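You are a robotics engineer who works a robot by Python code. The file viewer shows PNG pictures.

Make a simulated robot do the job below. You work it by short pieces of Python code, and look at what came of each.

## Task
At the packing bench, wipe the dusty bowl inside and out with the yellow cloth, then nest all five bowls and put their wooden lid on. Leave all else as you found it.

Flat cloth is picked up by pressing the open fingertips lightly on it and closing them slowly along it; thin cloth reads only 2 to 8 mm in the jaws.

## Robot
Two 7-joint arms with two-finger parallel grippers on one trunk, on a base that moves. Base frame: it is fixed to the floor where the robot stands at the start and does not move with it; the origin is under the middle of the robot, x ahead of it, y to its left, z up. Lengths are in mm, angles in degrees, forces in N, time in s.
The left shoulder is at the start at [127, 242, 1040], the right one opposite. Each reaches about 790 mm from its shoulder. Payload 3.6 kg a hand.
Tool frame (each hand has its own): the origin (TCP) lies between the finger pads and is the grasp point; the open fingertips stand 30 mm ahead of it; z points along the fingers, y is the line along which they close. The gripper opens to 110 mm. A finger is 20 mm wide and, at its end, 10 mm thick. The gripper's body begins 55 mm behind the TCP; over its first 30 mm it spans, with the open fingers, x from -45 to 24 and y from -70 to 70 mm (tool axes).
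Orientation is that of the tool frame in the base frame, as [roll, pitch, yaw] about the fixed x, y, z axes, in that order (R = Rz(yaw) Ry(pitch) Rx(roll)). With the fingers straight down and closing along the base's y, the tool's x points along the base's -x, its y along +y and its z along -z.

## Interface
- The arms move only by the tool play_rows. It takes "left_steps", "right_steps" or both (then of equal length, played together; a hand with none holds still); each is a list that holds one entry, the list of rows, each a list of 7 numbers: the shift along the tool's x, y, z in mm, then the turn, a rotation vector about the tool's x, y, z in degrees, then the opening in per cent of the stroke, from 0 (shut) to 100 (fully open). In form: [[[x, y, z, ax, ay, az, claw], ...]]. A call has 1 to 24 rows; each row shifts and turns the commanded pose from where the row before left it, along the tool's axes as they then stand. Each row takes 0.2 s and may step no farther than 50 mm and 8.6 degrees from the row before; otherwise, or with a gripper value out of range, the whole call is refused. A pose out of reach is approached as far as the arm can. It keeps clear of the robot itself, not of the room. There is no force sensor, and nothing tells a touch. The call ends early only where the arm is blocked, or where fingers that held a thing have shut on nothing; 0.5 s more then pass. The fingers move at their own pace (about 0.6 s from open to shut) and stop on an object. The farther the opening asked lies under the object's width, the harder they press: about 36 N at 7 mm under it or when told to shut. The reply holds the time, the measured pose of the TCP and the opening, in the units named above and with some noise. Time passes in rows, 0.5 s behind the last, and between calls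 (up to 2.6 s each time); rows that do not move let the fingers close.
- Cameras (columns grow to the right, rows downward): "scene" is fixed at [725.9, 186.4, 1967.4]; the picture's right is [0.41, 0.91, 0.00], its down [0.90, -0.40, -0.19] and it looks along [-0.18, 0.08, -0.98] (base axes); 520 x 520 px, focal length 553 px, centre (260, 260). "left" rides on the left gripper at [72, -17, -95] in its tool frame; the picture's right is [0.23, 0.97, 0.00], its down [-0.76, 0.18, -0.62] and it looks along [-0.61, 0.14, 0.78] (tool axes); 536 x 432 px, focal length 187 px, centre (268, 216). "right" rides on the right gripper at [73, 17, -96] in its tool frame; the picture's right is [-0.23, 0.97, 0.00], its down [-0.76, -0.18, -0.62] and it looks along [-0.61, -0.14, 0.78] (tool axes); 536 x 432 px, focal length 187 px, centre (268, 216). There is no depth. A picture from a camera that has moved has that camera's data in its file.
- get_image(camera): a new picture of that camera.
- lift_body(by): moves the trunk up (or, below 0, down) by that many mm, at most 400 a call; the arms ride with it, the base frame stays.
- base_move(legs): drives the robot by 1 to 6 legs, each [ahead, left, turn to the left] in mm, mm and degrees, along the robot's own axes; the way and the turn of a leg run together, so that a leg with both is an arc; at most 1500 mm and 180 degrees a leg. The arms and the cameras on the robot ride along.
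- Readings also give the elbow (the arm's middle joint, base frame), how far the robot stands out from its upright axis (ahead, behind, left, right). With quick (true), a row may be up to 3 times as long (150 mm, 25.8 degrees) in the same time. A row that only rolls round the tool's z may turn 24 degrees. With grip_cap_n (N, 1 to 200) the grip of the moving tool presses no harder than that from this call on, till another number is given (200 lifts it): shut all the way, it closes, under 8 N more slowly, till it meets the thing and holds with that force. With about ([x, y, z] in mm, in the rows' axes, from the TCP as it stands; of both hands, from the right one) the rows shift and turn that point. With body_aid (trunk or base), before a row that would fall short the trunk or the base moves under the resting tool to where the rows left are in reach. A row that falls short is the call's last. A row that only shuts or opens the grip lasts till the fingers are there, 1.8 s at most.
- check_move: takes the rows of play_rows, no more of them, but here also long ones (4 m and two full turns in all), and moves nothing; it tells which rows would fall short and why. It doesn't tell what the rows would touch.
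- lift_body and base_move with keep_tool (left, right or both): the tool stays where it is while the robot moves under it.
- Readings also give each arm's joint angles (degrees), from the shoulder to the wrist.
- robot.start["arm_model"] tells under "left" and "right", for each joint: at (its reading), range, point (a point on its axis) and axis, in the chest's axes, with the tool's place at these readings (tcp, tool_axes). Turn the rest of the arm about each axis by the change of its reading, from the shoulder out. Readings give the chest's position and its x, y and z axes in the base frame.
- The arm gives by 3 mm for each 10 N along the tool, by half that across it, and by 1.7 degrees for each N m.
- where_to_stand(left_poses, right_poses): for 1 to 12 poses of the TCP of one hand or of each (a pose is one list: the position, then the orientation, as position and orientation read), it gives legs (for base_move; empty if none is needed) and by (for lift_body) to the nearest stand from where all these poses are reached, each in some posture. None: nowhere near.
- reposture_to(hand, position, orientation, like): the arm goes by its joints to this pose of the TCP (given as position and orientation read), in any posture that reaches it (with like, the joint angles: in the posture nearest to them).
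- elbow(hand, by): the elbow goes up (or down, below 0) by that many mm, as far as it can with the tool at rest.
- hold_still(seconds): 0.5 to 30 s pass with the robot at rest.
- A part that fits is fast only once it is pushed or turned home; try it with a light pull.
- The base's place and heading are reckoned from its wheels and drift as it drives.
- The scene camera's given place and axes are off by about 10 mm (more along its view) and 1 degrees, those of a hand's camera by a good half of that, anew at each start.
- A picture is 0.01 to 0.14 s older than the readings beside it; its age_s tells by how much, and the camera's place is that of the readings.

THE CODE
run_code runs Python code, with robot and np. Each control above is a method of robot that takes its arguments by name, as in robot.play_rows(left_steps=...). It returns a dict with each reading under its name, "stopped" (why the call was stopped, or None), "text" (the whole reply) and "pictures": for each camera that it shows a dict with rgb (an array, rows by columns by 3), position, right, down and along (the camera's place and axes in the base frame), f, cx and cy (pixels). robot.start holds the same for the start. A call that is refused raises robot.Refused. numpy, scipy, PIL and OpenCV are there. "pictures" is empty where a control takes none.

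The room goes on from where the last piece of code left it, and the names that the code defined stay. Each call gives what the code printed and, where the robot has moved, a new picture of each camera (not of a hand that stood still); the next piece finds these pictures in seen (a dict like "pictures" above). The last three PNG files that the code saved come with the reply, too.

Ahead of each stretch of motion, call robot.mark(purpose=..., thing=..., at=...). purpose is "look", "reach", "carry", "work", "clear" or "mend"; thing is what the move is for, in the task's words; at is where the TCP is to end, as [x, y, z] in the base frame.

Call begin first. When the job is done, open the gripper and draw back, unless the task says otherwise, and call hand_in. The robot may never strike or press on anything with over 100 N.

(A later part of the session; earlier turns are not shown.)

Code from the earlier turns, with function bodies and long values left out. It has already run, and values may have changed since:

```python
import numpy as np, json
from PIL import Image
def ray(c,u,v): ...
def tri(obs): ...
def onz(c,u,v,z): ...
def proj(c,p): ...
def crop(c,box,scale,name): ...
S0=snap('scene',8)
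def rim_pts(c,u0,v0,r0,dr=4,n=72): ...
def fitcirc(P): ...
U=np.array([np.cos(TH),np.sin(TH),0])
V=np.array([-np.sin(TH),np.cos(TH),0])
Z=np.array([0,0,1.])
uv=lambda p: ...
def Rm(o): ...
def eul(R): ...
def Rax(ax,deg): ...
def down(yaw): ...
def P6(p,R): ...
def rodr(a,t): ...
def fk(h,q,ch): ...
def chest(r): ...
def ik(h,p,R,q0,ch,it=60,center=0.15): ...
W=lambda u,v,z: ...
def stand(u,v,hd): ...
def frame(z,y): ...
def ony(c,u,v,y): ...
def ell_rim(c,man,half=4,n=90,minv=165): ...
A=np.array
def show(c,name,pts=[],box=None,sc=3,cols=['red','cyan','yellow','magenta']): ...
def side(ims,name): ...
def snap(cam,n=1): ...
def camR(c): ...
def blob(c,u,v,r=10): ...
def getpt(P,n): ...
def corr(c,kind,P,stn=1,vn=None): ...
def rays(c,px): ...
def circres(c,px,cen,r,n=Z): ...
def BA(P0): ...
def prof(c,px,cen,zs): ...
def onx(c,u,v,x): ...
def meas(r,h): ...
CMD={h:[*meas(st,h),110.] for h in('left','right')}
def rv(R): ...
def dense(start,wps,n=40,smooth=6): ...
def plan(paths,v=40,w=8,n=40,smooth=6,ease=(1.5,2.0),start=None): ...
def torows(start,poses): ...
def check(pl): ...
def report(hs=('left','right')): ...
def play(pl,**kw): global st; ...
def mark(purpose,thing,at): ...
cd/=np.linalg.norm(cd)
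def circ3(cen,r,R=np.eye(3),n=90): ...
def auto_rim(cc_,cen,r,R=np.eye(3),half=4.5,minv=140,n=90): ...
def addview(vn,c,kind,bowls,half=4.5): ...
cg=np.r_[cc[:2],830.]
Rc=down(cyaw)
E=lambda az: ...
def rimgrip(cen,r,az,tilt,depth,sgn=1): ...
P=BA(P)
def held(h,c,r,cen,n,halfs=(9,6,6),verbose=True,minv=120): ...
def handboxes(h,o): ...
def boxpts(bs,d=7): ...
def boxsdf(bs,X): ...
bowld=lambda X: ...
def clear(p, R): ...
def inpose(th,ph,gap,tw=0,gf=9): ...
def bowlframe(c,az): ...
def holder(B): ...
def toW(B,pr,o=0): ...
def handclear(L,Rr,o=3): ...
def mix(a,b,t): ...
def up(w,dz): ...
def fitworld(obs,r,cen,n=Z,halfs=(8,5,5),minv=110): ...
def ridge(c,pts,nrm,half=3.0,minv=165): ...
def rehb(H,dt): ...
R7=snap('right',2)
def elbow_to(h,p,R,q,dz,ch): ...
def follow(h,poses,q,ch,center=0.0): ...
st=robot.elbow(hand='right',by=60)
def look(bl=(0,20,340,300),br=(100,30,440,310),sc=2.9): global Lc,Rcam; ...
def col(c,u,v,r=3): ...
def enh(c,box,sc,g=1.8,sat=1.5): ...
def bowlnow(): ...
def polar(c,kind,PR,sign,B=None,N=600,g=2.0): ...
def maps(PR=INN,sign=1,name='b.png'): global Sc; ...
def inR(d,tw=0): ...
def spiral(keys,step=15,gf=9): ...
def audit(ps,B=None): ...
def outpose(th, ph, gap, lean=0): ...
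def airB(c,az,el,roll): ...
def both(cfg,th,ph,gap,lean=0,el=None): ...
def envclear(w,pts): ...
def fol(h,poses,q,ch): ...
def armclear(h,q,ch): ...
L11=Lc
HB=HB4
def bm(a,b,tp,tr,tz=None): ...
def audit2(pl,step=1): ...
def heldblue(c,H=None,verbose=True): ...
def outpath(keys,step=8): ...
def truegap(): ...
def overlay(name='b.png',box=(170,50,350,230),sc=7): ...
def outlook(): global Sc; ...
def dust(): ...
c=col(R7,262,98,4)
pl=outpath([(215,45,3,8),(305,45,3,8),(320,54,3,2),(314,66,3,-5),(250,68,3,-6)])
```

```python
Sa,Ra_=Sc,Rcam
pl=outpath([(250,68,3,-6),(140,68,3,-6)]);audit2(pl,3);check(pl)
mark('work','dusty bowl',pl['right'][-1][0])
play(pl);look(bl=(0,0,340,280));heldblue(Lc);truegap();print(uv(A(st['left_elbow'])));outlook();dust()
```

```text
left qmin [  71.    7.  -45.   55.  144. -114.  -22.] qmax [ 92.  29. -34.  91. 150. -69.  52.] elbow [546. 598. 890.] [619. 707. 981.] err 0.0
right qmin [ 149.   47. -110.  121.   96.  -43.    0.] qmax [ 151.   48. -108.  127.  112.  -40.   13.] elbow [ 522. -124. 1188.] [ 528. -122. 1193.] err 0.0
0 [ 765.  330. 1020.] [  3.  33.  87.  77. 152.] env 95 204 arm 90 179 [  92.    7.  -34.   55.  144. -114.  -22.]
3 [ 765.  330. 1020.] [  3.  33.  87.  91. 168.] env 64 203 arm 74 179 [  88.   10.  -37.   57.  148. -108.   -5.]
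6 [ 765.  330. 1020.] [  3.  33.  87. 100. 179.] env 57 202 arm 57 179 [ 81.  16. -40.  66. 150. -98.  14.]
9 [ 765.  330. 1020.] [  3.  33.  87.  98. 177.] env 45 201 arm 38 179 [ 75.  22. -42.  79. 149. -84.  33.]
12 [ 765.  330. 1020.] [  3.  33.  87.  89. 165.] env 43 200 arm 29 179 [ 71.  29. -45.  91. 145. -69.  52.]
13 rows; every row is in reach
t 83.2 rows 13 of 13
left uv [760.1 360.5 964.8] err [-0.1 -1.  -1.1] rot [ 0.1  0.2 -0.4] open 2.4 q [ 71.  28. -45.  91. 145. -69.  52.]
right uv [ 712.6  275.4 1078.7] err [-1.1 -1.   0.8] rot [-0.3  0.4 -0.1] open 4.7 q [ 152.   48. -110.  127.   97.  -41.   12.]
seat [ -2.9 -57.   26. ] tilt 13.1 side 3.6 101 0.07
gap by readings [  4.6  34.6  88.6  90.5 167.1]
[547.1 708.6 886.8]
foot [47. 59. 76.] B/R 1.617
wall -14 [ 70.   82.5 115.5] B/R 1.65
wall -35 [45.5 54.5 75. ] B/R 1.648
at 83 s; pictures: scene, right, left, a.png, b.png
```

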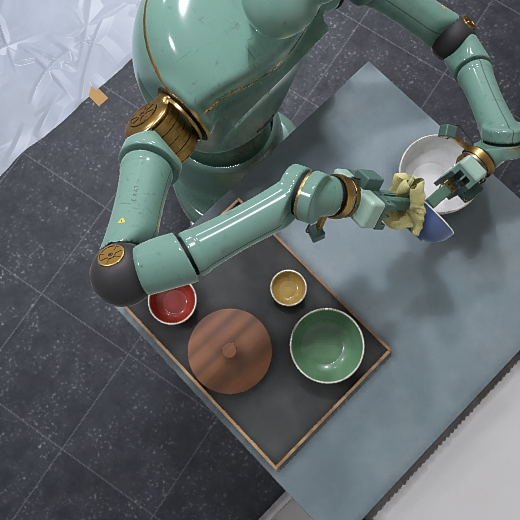

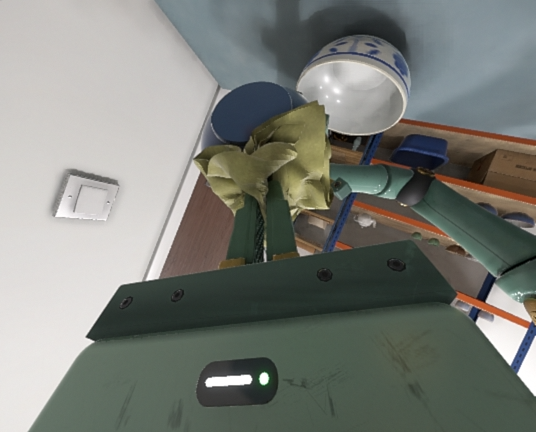

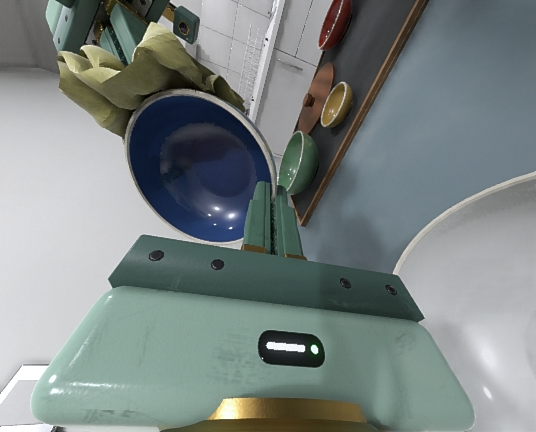

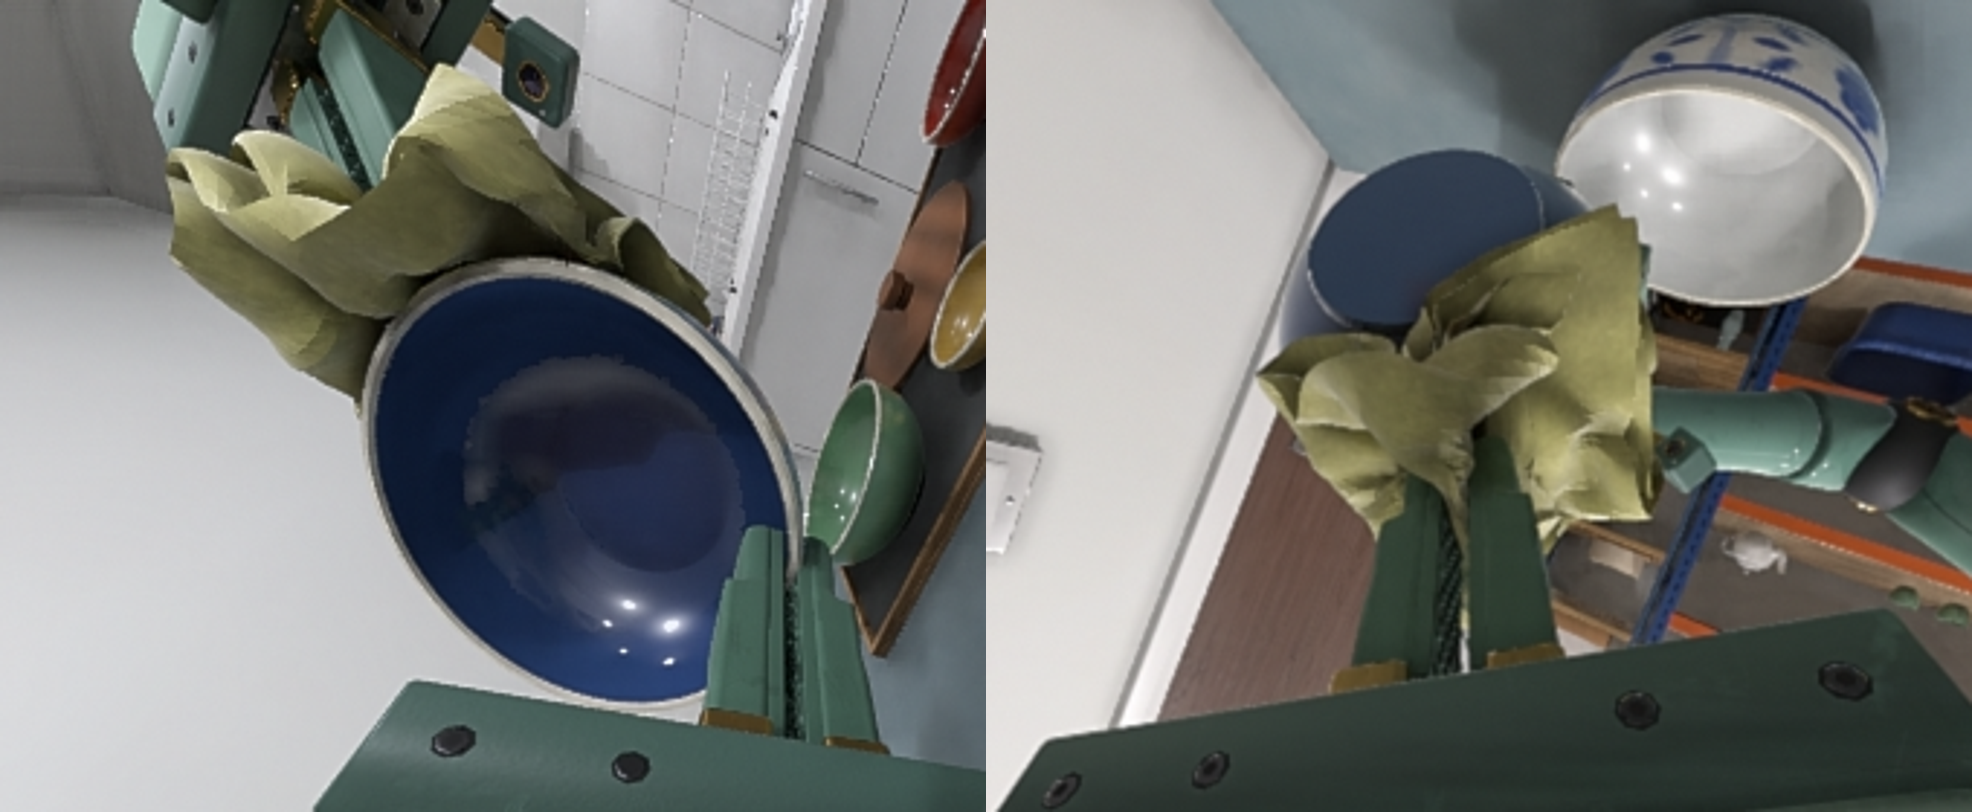

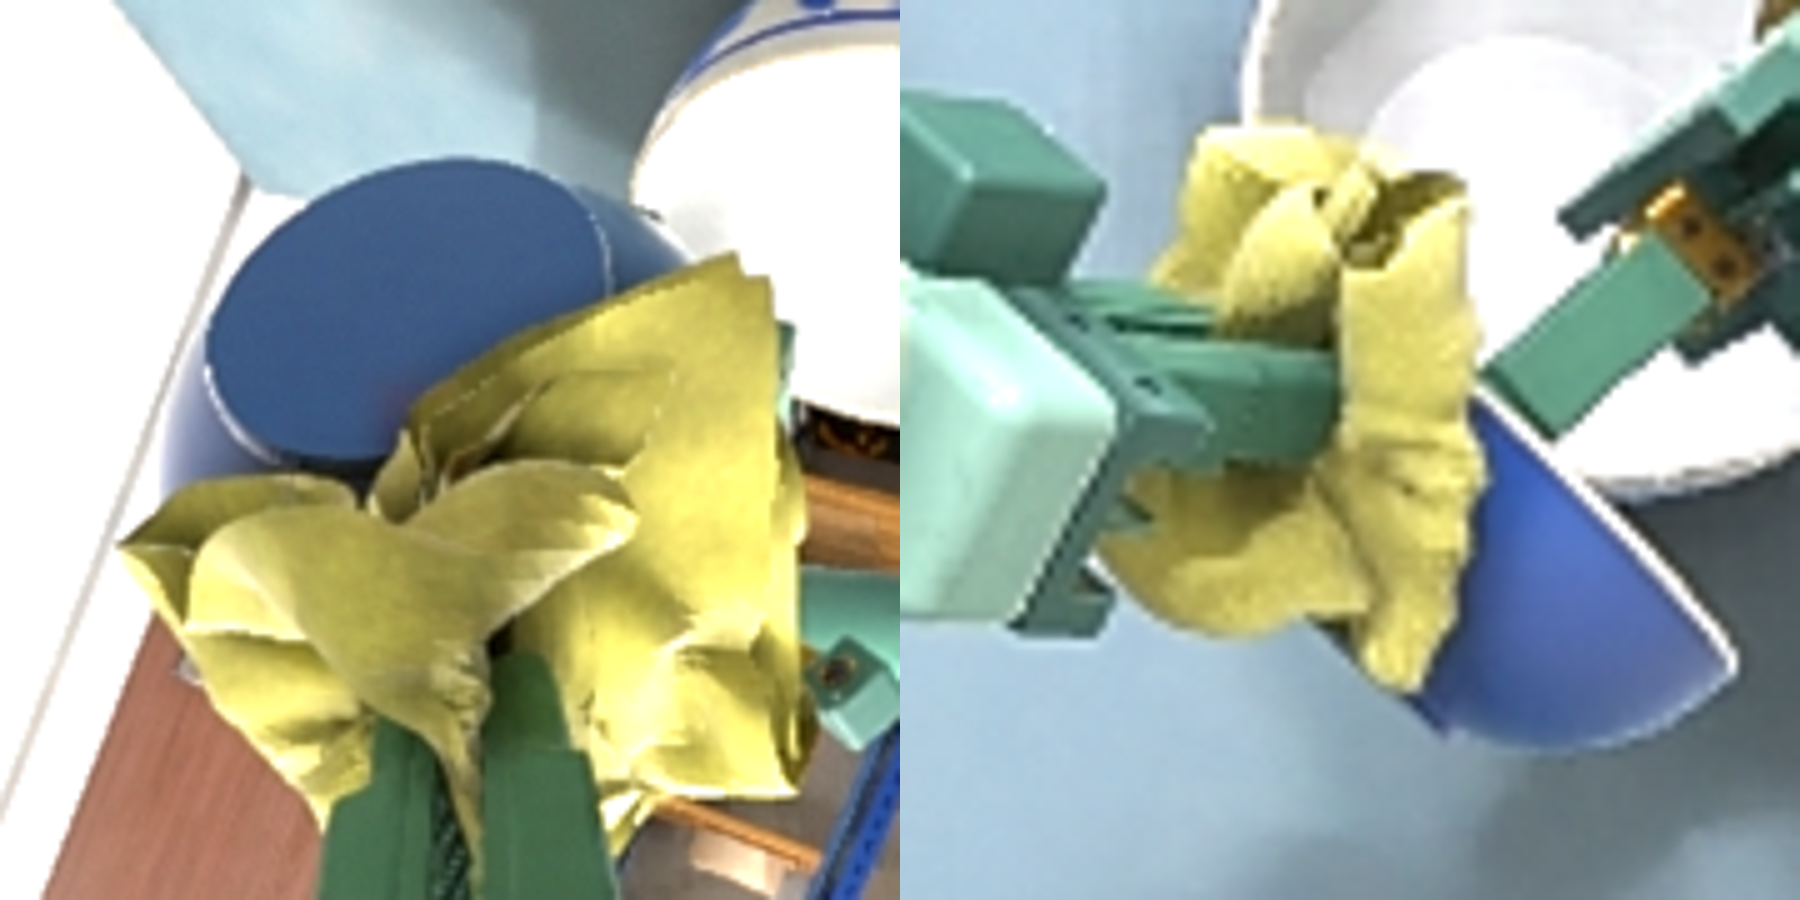

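```python
Sb,Rb_=Sc,Rcam
from scipy.ndimage import gaussian_filter
def stretch(c,box,lo,hi,sc=8,ch_=0):
    g=gaussian_filter(c['f32'][...,ch_],1.0);im=Image.fromarray(np.clip((g-lo)/(hi-lo)*255,0,255).astype(np.uint8)).convert('RGB').crop(box);return im.resize((im.width*sc,im.height*sc),Image.BICUBIC)
Rb_=snap('right',10)
side([stretch(Ra_,(200,75,305,150),38,58),stretch(Rb_,(200,75,305,150),38,58)],'a.png')
lin=lambda c:((np.array(c)/255+.055)/1.055)**2.4
print('foot clean',lin(col(Rb_,240,110,8)),'dusty',lin([64.5,67.5,71.5]))
for n,(u,v) in dict(floor=(215,160),floor2=(235,180),wall=(150,150),wall2=(225,232),low=(175,140)).items():print(n,col(L11,u,v),lin(col(L11,u,v)).round(3))
print(np.abs(robot.get_image(camera='right')['pictures']['right']['rgb'].astype(int)-robot.get_image(camera='right')['pictures']['right']['rgb']).mean())
```

```text
foot clean [0.02602833 0.04022732 0.06810535] dusty [0.05206151 0.05696336 0.06390297]
floor [ 51.   69.  108.5] [0.033 0.06  0.151]
floor2 [ 63.   74.5 104. ] [0.05  0.069 0.138]
wall [21. 37. 66.] [0.007 0.019 0.054]
wall2 [33. 53. 93.] [0.015 0.036 0.109]
low [58.  67.5 92. ] [0.042 0.057 0.107]
13.694437246637184
at 83 s; pictures: a.png
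```

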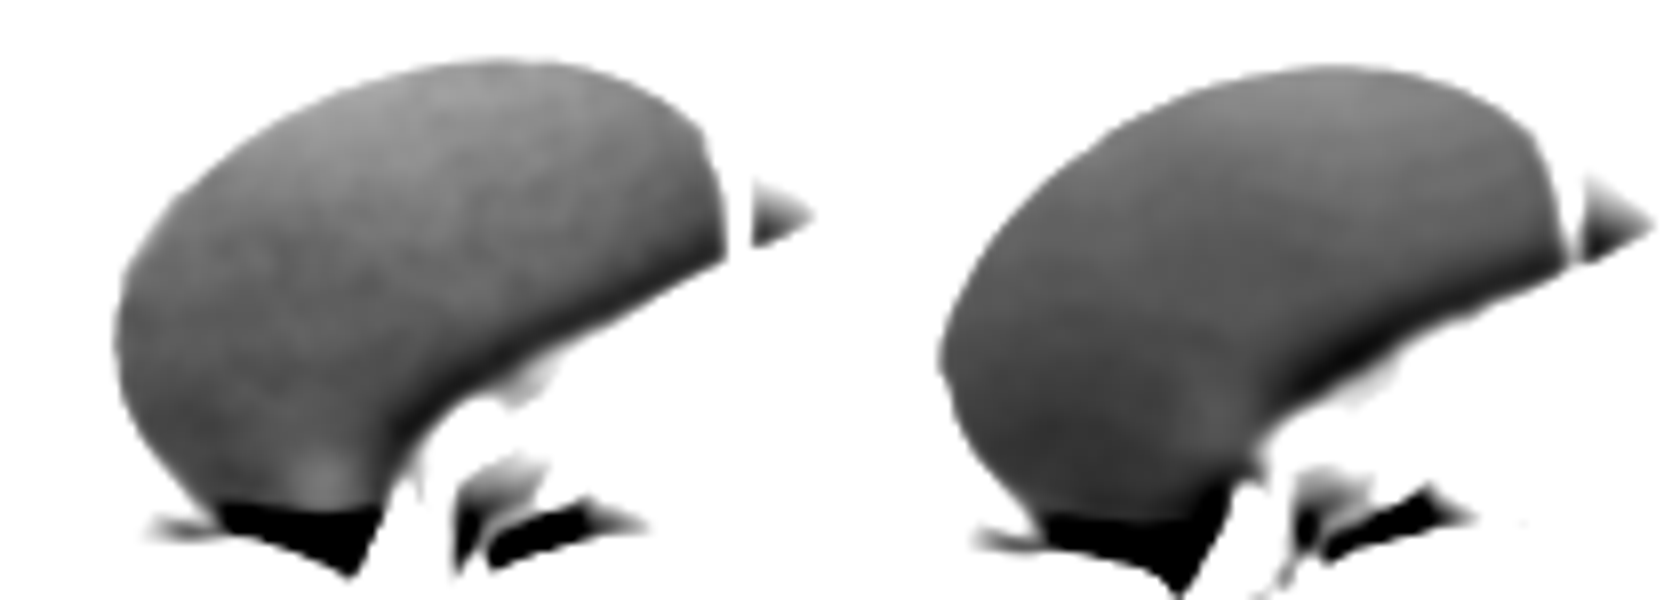

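```python
Sb=snap('scene',12);B=bowlnow();ks=corr(Sb,'scene',P);q=proj(ks,B[0]).astype(int);print(q)
x0,y0=q[0]-65,q[1]-50
for y in range(y0+46,y0+70,2):print(y,' '.join('%3d/%3d/%3d'%tuple(Sb['f32'][y,x]) for x in range(x0+66,x0+80,2)))
Lb=snap('left',6)
for u,v in[(150,140),(150,180),(180,220),(225,232),(215,175)]:print(col(Lb,u,v),lin(col(Lb,u,v)).round(3))
enh(Sb,(x0+50,y0+35,x0+100,y0+90),18,1.6,1).save('a.png')
```

```text
[426 209]
205  91/ 96/108 169/174/169  27/ 44/ 34  82/107/ 96  77/ 97/ 89 187/193/192 215/215/218
207  53/ 66/ 98  99/104/121 197/199/196  37/ 46/ 40 191/196/196 213/213/215 205/205/208
209  50/ 65/ 97  52/ 68/105  81/ 87/106 230/228/229 206/205/206 210/209/211 208/208/210
211  48/ 62/ 91  52/ 70/111  57/ 74/113  84/ 90/112 216/213/213 184/181/178 201/200/197
213  48/ 62/ 94  52/ 70/110  59/ 78/120  65/ 81/121  90/ 96/116 197/195/196  99/ 99/100
215  49/ 64/ 99  54/ 71/108  63/ 80/121  69/ 86/128  70/ 84/122  93/ 98/118 199/198/200
217  51/ 65/ 98  57/ 73/109  66/ 82/121  72/ 88/128  74/ 90/130  72/ 85/121  93/ 98/116
219  52/ 65/ 96  61/ 75/110  68/ 83/120  71/ 87/125  74/ 89/127  74/ 89/127  71/ 83/117
221  55/ 67/ 96  62/ 76/109  69/ 83/119  71/ 86/122  73/ 88/124  75/ 89/125  73/ 87/122
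223  54/ 66/ 94  62/ 75/107  68/ 81/115  71/ 84/119  72/ 85/120  72/ 85/120  72/ 85/119
225  55/ 67/ 95  63/ 76/107  67/ 80/113  69/ 82/115  71/ 84/117  71/ 84/117  71/ 84/116
227  55/ 67/ 94  63/ 74/105  67/ 79/111  69/ 81/113  70/ 82/114  70/ 82/114  71/ 82/114
[11.66666667 23.         44.5       ] [0.004 0.009 0.026]
[12.16666667 24.         46.33333333] [0.004 0.009 0.028]
[26.66666667 44.16666667 77.66666667] [0.011 0.025 0.076]
[ 42.5  65.5 111.5] [0.024 0.054 0.16 ]
[32.83333333 43.         72.5       ] [0.015 0.024 0.066]
at 83 s; pictures: a.png
```

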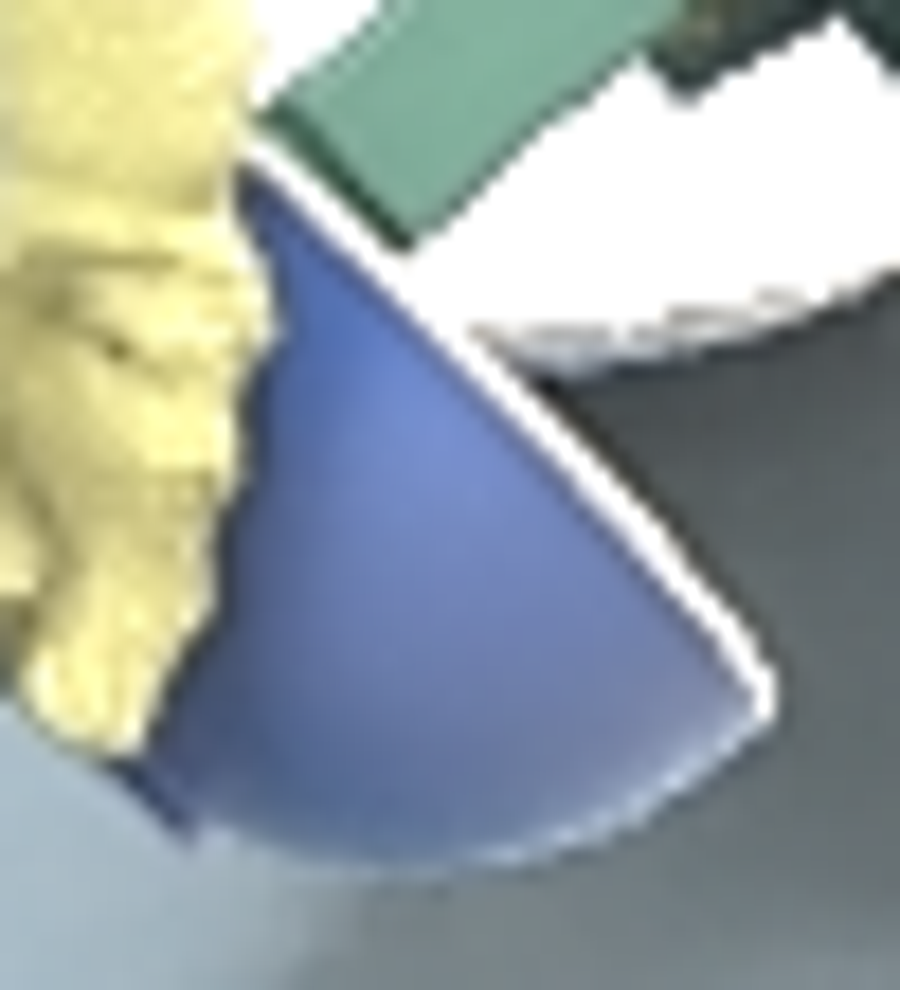

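```python
from scipy.ndimage import binary_erosion
Rb_=snap('right',25)
def resid(c):
    f=c['f32'];yy,xx=np.mgrid[:432,:536];g=gaussian_filter(f,(1,1,0));m=(xx>213)&(xx<288)&(yy>86)&(yy<132)&(g[...,2]>g[...,0]*1.45)&(g[...,0]<56);m=binary_erosion(m,iterations=4)
    v=f[...,0]-0.62*f[...,2];x=(xx-250)/40;y=(yy-108)/25;Bs=np.stack([x*0+1,x,y],-1);r=(v-Bs@np.linalg.lstsq(Bs[m],v[m],rcond=None)[0])*m
    r=gaussian_filter(r,3)/np.maximum(gaussian_filter(m*1.,3),1e-3)*m;print(r[m].std(),r[m].min(),r[m].max())
    return Image.fromarray(np.clip(128+r*100,0,255).astype(np.uint8)).convert('RGB').crop((200,75,305,150)).resize((840,600),Image.BICUBIC)
side([resid(Ra_),resid(Rb_)],'a.png')
```

```text
0.28554569005139574 -0.7443359156322621 0.7450248608141227
0.21159447241558507 -0.30950444631202334 1.383651666428139
at 83 s; pictures: a.png
```

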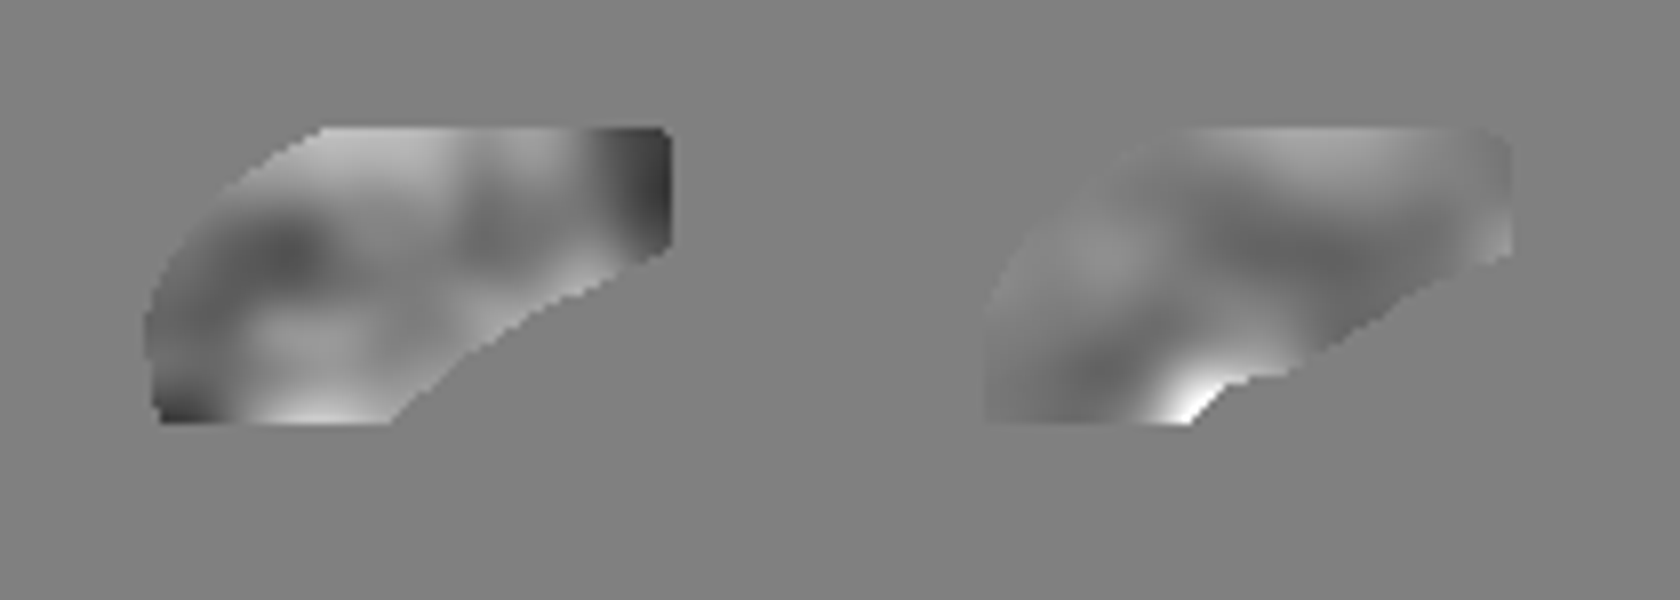

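```python
Bn=(CMD['left'][0]+CMD['left'][1]@HB[0],CMD['left'][1]@HB[1]);Bp=bowlframe(W(565,490,940),80)
wl=[(*holder(bm(Bn,Bp,tp,tr,tz)),0) for tp,tr,tz in[(.05,.1,0),(.35,.45,.1),(.72,.8,.55),(1,1,1)]]
r0=CMD['right'];r1=(r0[0]-r0[1][:,2]*45,r0[1],0);ct=(np.r_[cg[:2],895]+cd*14,Rc,0)
wr=[r1]+[(*bm(r1,ct,tp,tr,tz),0) for tp,tr,tz in[(.5,.4,.25),(.88,.8,.65),(1,1,1)]]
pl=plan({'left':wl,'right':wr},v=32,w=8.3,smooth=10);audit2(pl);check(pl)
```

```text
left qmin [  72.   30.  -70.   92.  144. -119.   54.] qmax [109.  63. -45. 131. 156. -70.  99.] elbow [467. 710. 894.] [ 547.  834. 1054.] err 0.0
right qmin [ 152.   14. -126.  128.   99.  -65.   11.] qmax [ 168.   53. -109.  136.  137.  -42.   95.] elbow [ 481. -145. 1191.] [ 552.   39. 1288.] err 0.2
0 [ 762.  332. 1020.] [ 14.  44.  98. 100. 178.] env 47 206 arm 33 179 [ 72.  30. -45.  92. 145. -70.  54.]
1 [ 754.  339. 1020.] [ 40.  70. 124. 128. 207.] env 58 218 arm 50 179 [ 75.  33. -47.  94. 144. -73.  58.]
2 [ 740.  349. 1019.] [ 45.  75. 128. 136. 217.] env 69 223 arm 69 179 [ 79.  36. -50.  97. 144. -77.  62.]
3 [ 728.  359. 1017.] [ 48.  76. 126. 138. 215.] env 78 223 arm 84 179 [ 82.  39. -51.  99. 145. -80.  66.]
4 [ 715.  369. 1015.] [ 51.  77. 122. 141. 208.] env 86 216 arm 100 179 [ 85.  42. -53. 101. 146. -84.  69.]
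5 [ 703.  379. 1012.] [ 57.  78. 116. 146. 200.] env 86 209 arm 114 179 [ 88.  44. -55. 103. 146. -87.  73.]
6 [ 689.  390. 1008.] [ 63.  80. 109. 153. 193.] env 85 199 arm 127 179 [ 91.  46. -56. 106. 147. -91.  76.]
7 [ 675.  401. 1002.] [ 71.  82. 102. 162. 188.] env 83 184 arm 140 179 [ 93.  49. -58. 108. 148. -95.  79.]
8 [660. 412. 995.] [ 80.  86.  97. 173. 184.] env 81 168 arm 151 179 [ 96.  51. -60. 111. 150. -99.  82.]
9 [645. 425. 988.] [ 91.  92.  91. 185. 177.] env 78 151 arm 161 179 [  99.   53.  -62.  114.  151. -103.   85.]
10 [629. 438. 980.] [104. 101.  86. 200. 171.] env 74 133 arm 171 179 [ 101.   55.  -64.  117.  152. -107.   88.]
11 [611. 452. 969.] [117. 112.  84. 213. 170.] env 74 112 arm 179 179 [ 104.   57.  -66.  121.  153. -111.   91.]
12 [590. 470. 956.] [133. 126.  89. 222. 172.] env 81 85 arm 179 179 [ 106.   60.  -68.  126.  155. -115.   95.]
13 [572. 484. 944.] [148. 139.  99. 228. 174.] env 92 63 arm 179 179 [ 108.   62.  -69.  129.  155. -118.   97.]
14 [565. 490. 940.] [155. 145. 104. 232. 176.] env 97 54 arm 179 179 [ 109.   63.  -70.  131.  156. -119.   99.]
15 rows; every row is in reach
at 83 s; pictures: scene
```

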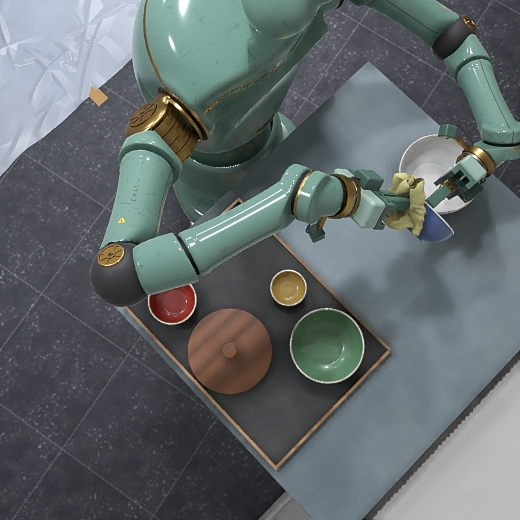

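```python
mark('carry','yellow cloth',cg)
play(pl);look(bl=(0,0,340,280));heldblue(Lc);print(uv(A(st['left_elbow'])),uv(A(st['right_elbow'])))
Sc=snap('scene',8);q=proj(corr(Sc,'scene',P),bowlnow()[0]).astype(int)
side([enh(Rcam,(356,100,536,330),4,1.6,1),enh(Sc,(q[0]-50,q[1]-50,q[0]+50,q[1]+50),9,1.6,1)],'b.png')
```

```text
t 87.3 rows 15 of 15
left uv [575.6 549.9 954.1] err [-0.3 -0.7  1. ] rot [ 0.3 -0.   0.2] open 2.4 q [ 110.   62.  -71.  131.  156. -118.   98.]
right uv [566.4 263.6 897.1] err [ 1.5 -0.6  2.1] rot [ 0.1 -0.  -0.3] open 4.7 q [ 146.   21. -114.  133.  133.  -72.  108.]
seat [ -2.8 -57.   26.3] tilt 13.4 side 3.8 99 0.06
[ 466.7  836.8 1057.5] [ 589.8    4.2 1213. ]
at 87 s; pictures: scene, right, left, a.png, b.png
```

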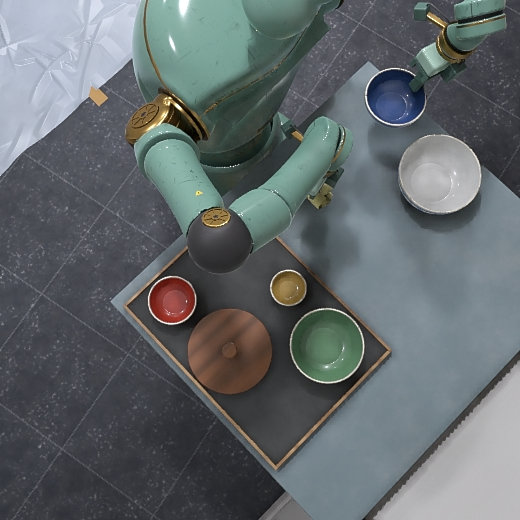

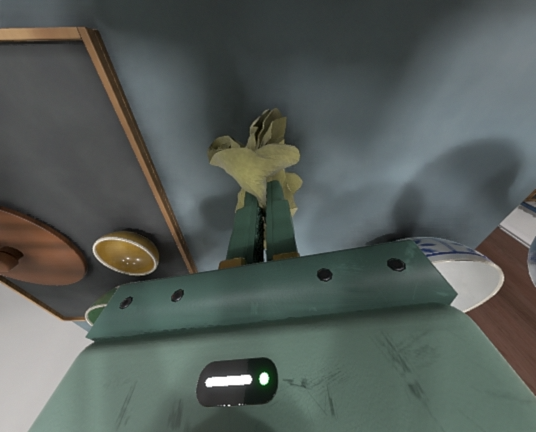

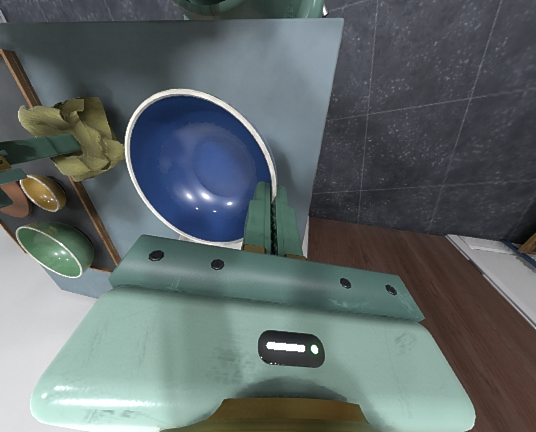

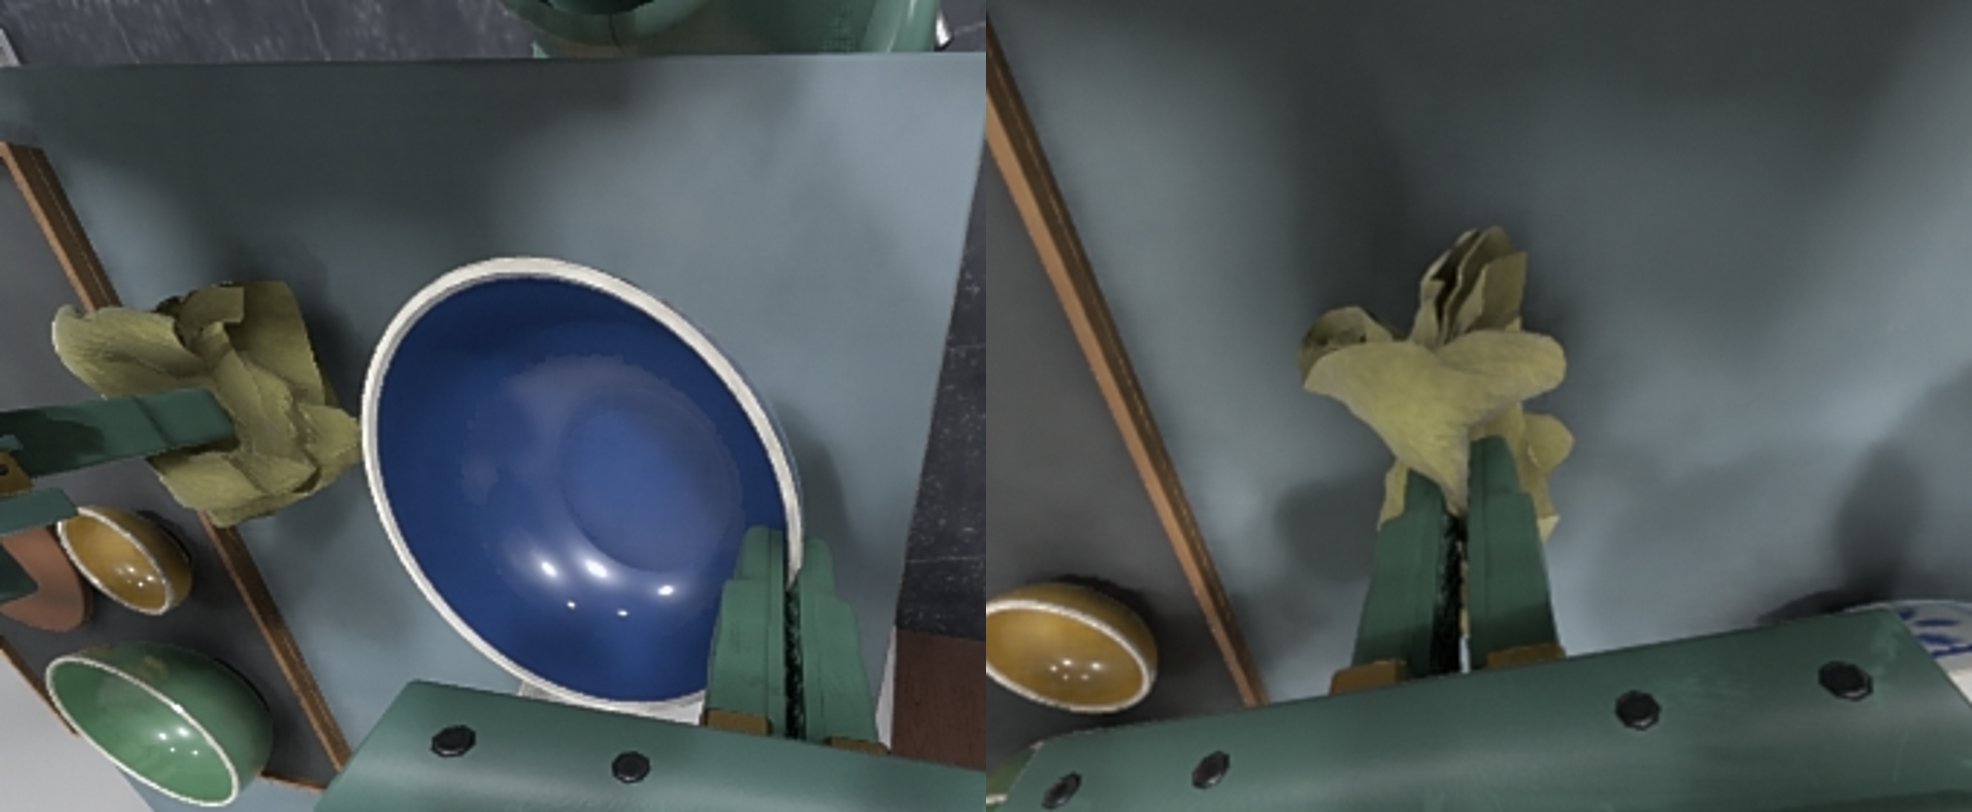

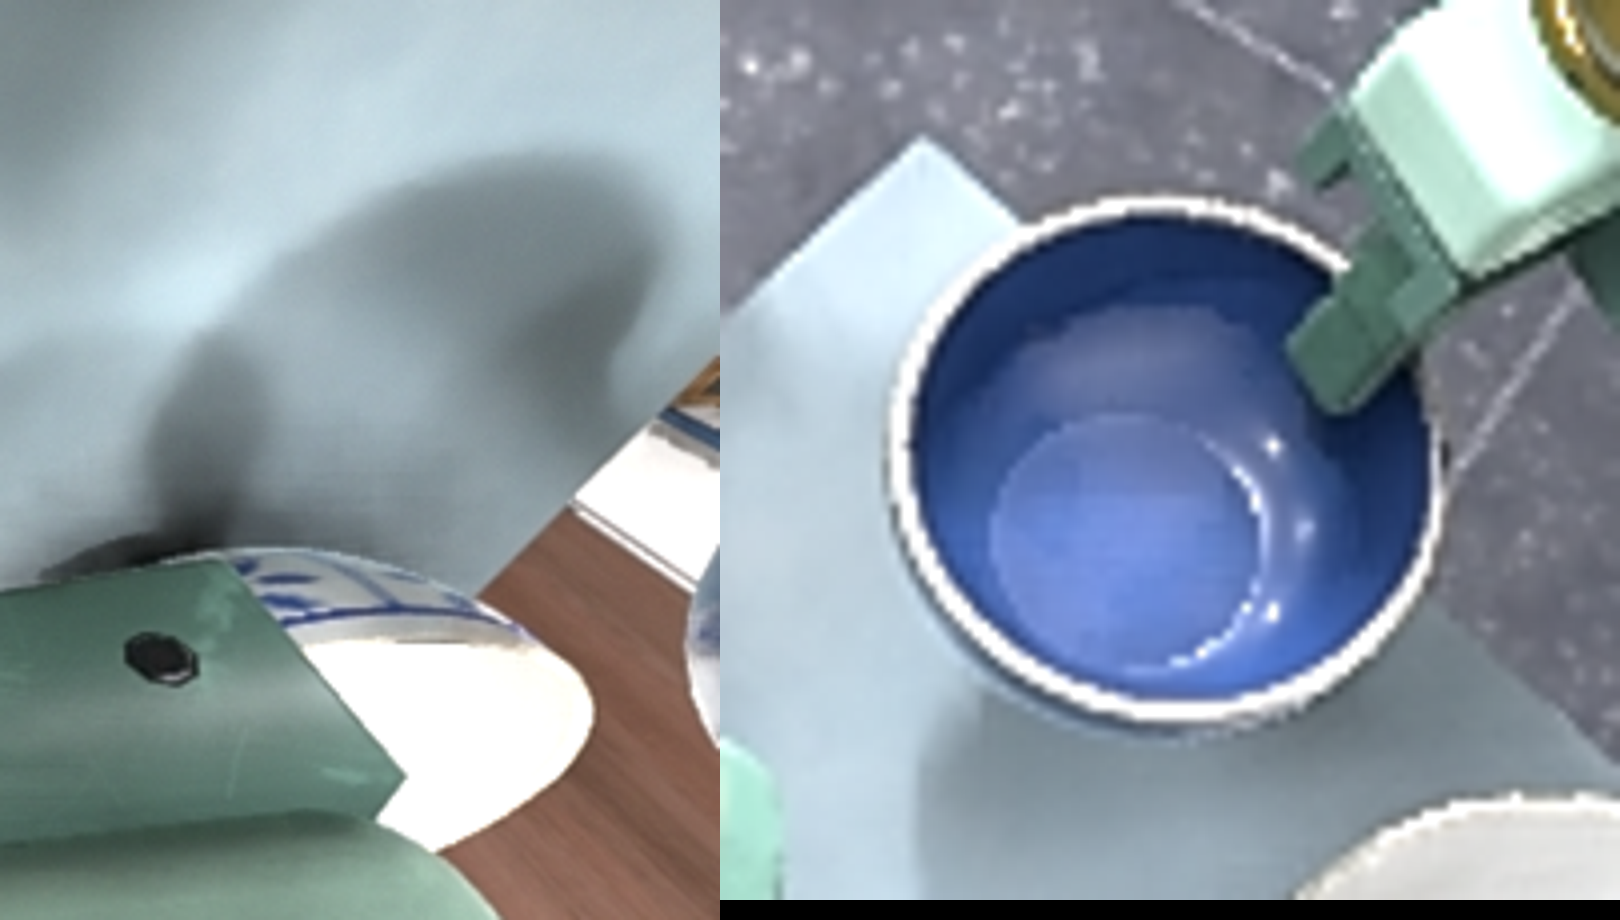

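```python
print(col(Sc,q[0]-4,q[1]+10,5))
cz=np.r_[cg[:2],831.]
pl=plan({'right':[(np.r_[cg[:2],868]+cd*14,Rc,0),(cz,Rc,0)]},v=18,ease=(1,2.5))
pl['right']+=[(cz+Z*0.4*(i+1),Rc,o) for i,o in enumerate((20,38,56,74))]
play(pl);look(bl=(0,0,340,280))
```

```text
[ 73.125  90.625 138.875]
t 89.8 rows 10 of 10
right uv [568.5 248.9 835.1] err [ 0.9 -1.9  2.5] rot [-0.2  0.1 -0.3] open 73.8 q [ 138.   21. -122.  135.  117.  -67.  112.]
at 90 s; pictures: scene, right, a.png
```

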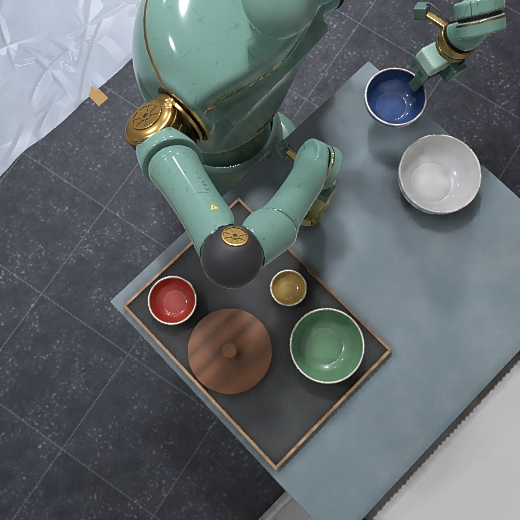

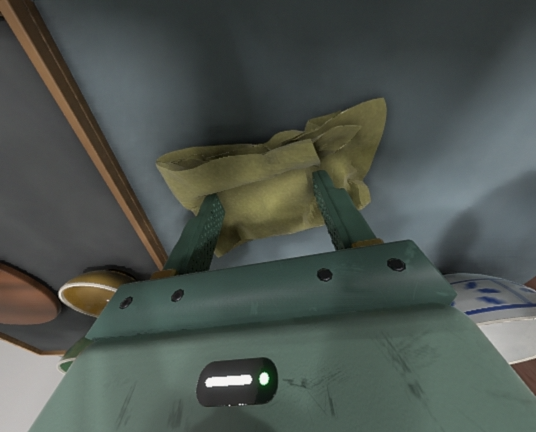

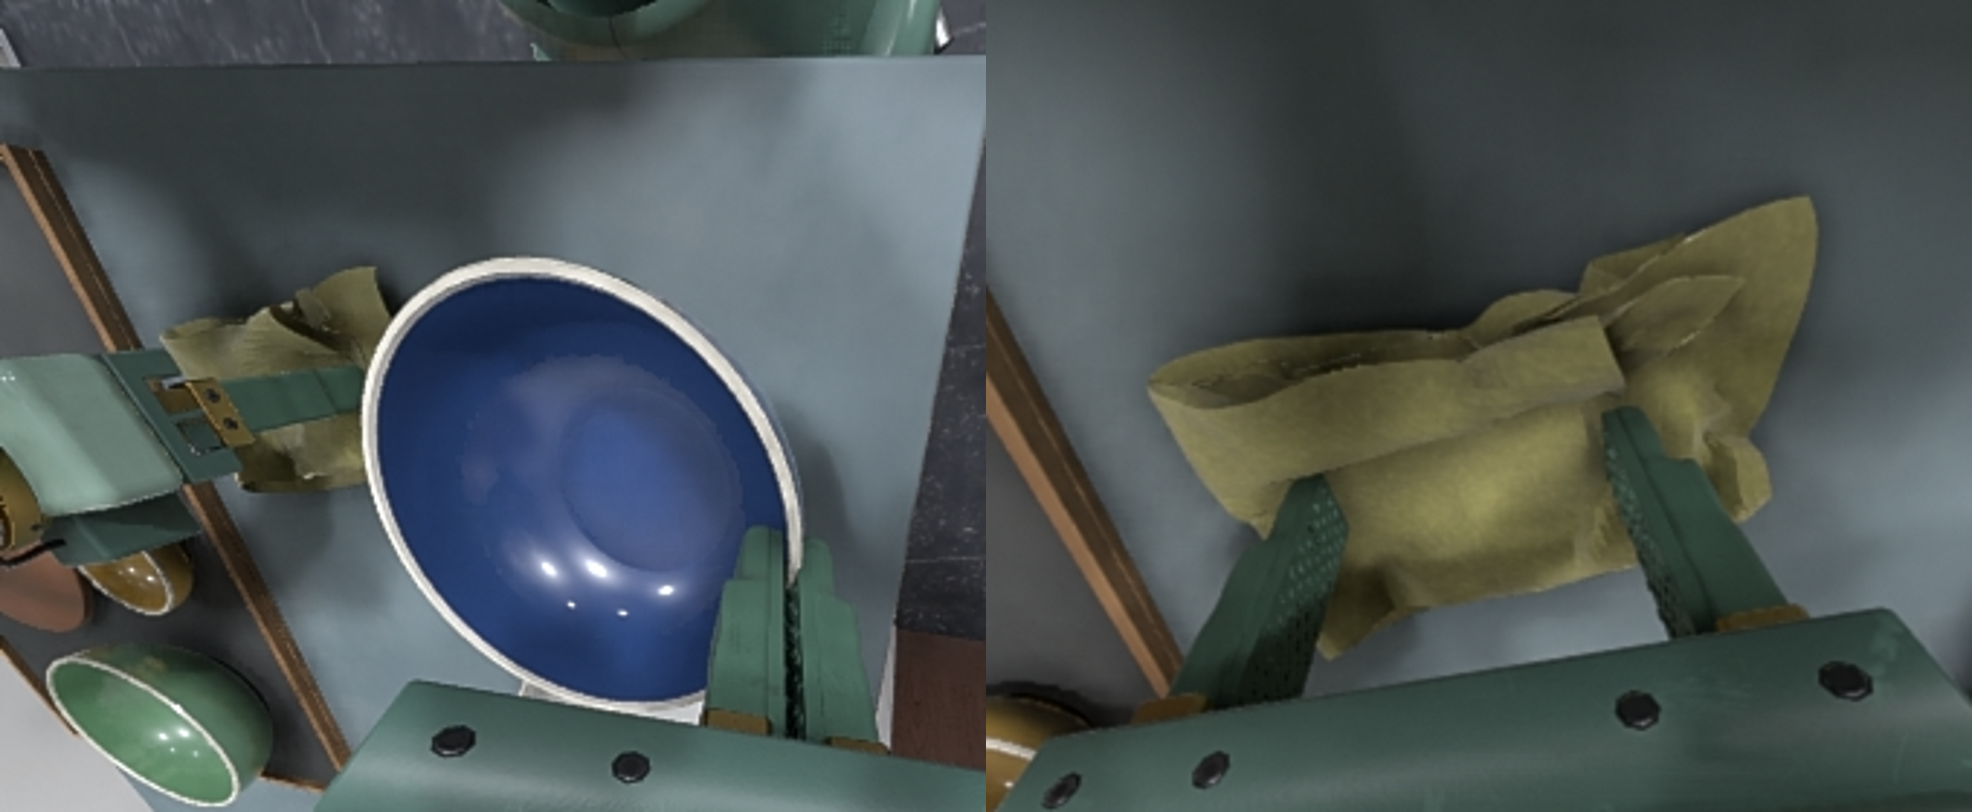

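```python
pg,Rg=rimgrip(P['green'][:3],70.6,-85,13,16,-1);r0=CMD['right']
w1=up(r0,55);pre=(pg-Rg[:,2]*50,Rg,32)
pl=plan({'right':[w1,(up(mix(w1,pre,.5),22)[0],mix(w1,pre,.5)[1],50),pre,(pg,Rg,28)]},v=42,w=8,smooth=9,ease=(1.5,3.5))
print(np.round([envclear(w,boxpts(handboxes('right',w[2]),9)) for w in pl['right']]));check(pl)
pl['right']+=[(pg,Rg,0)]
mark('reach','green bowl',pg)
play(pl);Rcam=snap('right',2)
GB=held('right',Rcam,P['green'][3],Rg.T@(P['green'][:3]-pg),Rg.T@Z);print(Rg.T@(P['green'][:3]-pg))
```

```text
[ 7. 41. 55. 58. 47. 52. 37. 28. 27. 26. 24.  7.  0.  0.]
14 rows; every row is in reach
t 94.0 rows 15 of 15
right uv [824.5 -28.3 878.6] err [ 0.4 -1.8  1.6] rot [0.4 0.2 0.1] open 3.6 q [ 126.   54. -116.   74.  145.  -96.   43.]
held: centre [-8.1 69.8 24. ] tilt -5.9 side -1.7 rim at [ 0.4 -1.6 16.4] n 92 res 0.11
[ 0.         68.79052657 29.88154444]
at 94 s; pictures: scene, right
```

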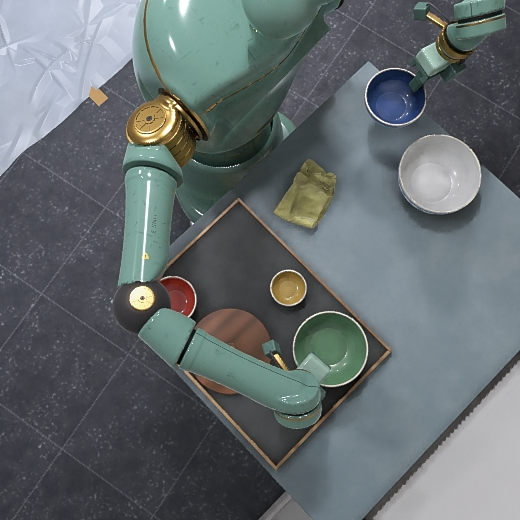

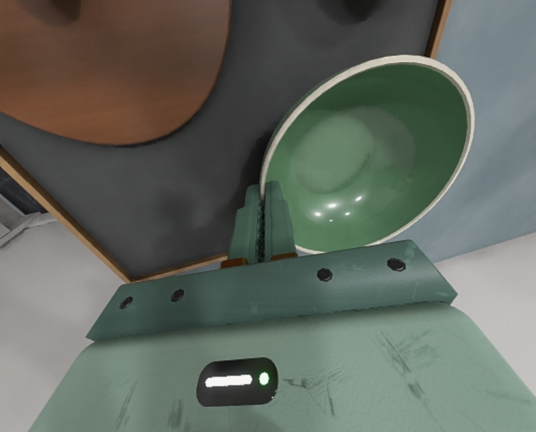

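```python
def handfor(H,c,az,o=0):
    R=np.c_[E(az),E(az+90),Z]@H[1].T;return (A(c,float)-R@H[0],R,o)
def azof(H,R):e=R@H[1][:,0];return np.degrees(np.arctan2(e@V,e@U))
c0=pg+Rg@GB[0];az0=azof(GB,Rg);print(uv(c0),az0);WC=P['white'][:3].copy()
at=lambda c,z:np.r_[c[:2],z]
wp=[handfor(GB,at(c0,925),az0),handfor(GB,at((c0+WC)/2,955),az0+3),handfor(GB,at(WC,948)-3*E(-85),-85)]
pl=plan({'right':wp},v=36,smooth=9,ease=(3,3));check(pl)
mark('carry','green bowl',handfor(GB,at(WC,865),-85)[0])
play(pl);Rcam=snap('right',2)
GB=held('right',Rcam,P['green'][3],GB[0],GB[1][:,2]);Sc=snap('scene',2);Lc=snap('left',2)
p,R=meas(st,'right');print('green',uv(p+R@GB[0]),'white',uv(WC))
fitworld([corr(Rcam,'right',P)],P['white'][3],WC);crop(Rcam,(200,0,536,300),4,'a.png');
```

```text
[826.4  47.4 869.3] -91.76917269922507
17 rows; every row is in reach
t 98.4 rows 17 of 17
right uv [738.8 398.6 964.3] err [ 0.5 -2.9 -0.2] rot [0.1 0.1 0.2] open 3.6 q [ 135.    1. -107.   75.  150.  -92.   86.]
held: centre [-8.1 69.7 23.5] tilt -6.5 side -1.6 rim at [ 0.3 -1.7 15.2] n 91 res 0.11
green [732.8 470.5 948.2] white [733.4 470.6 865.9]
bowl [732.7 471.4 864.8] lean u,v [1.3 0.9] [55] 0.25
at 98 s; pictures: scene, right, a.png
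```

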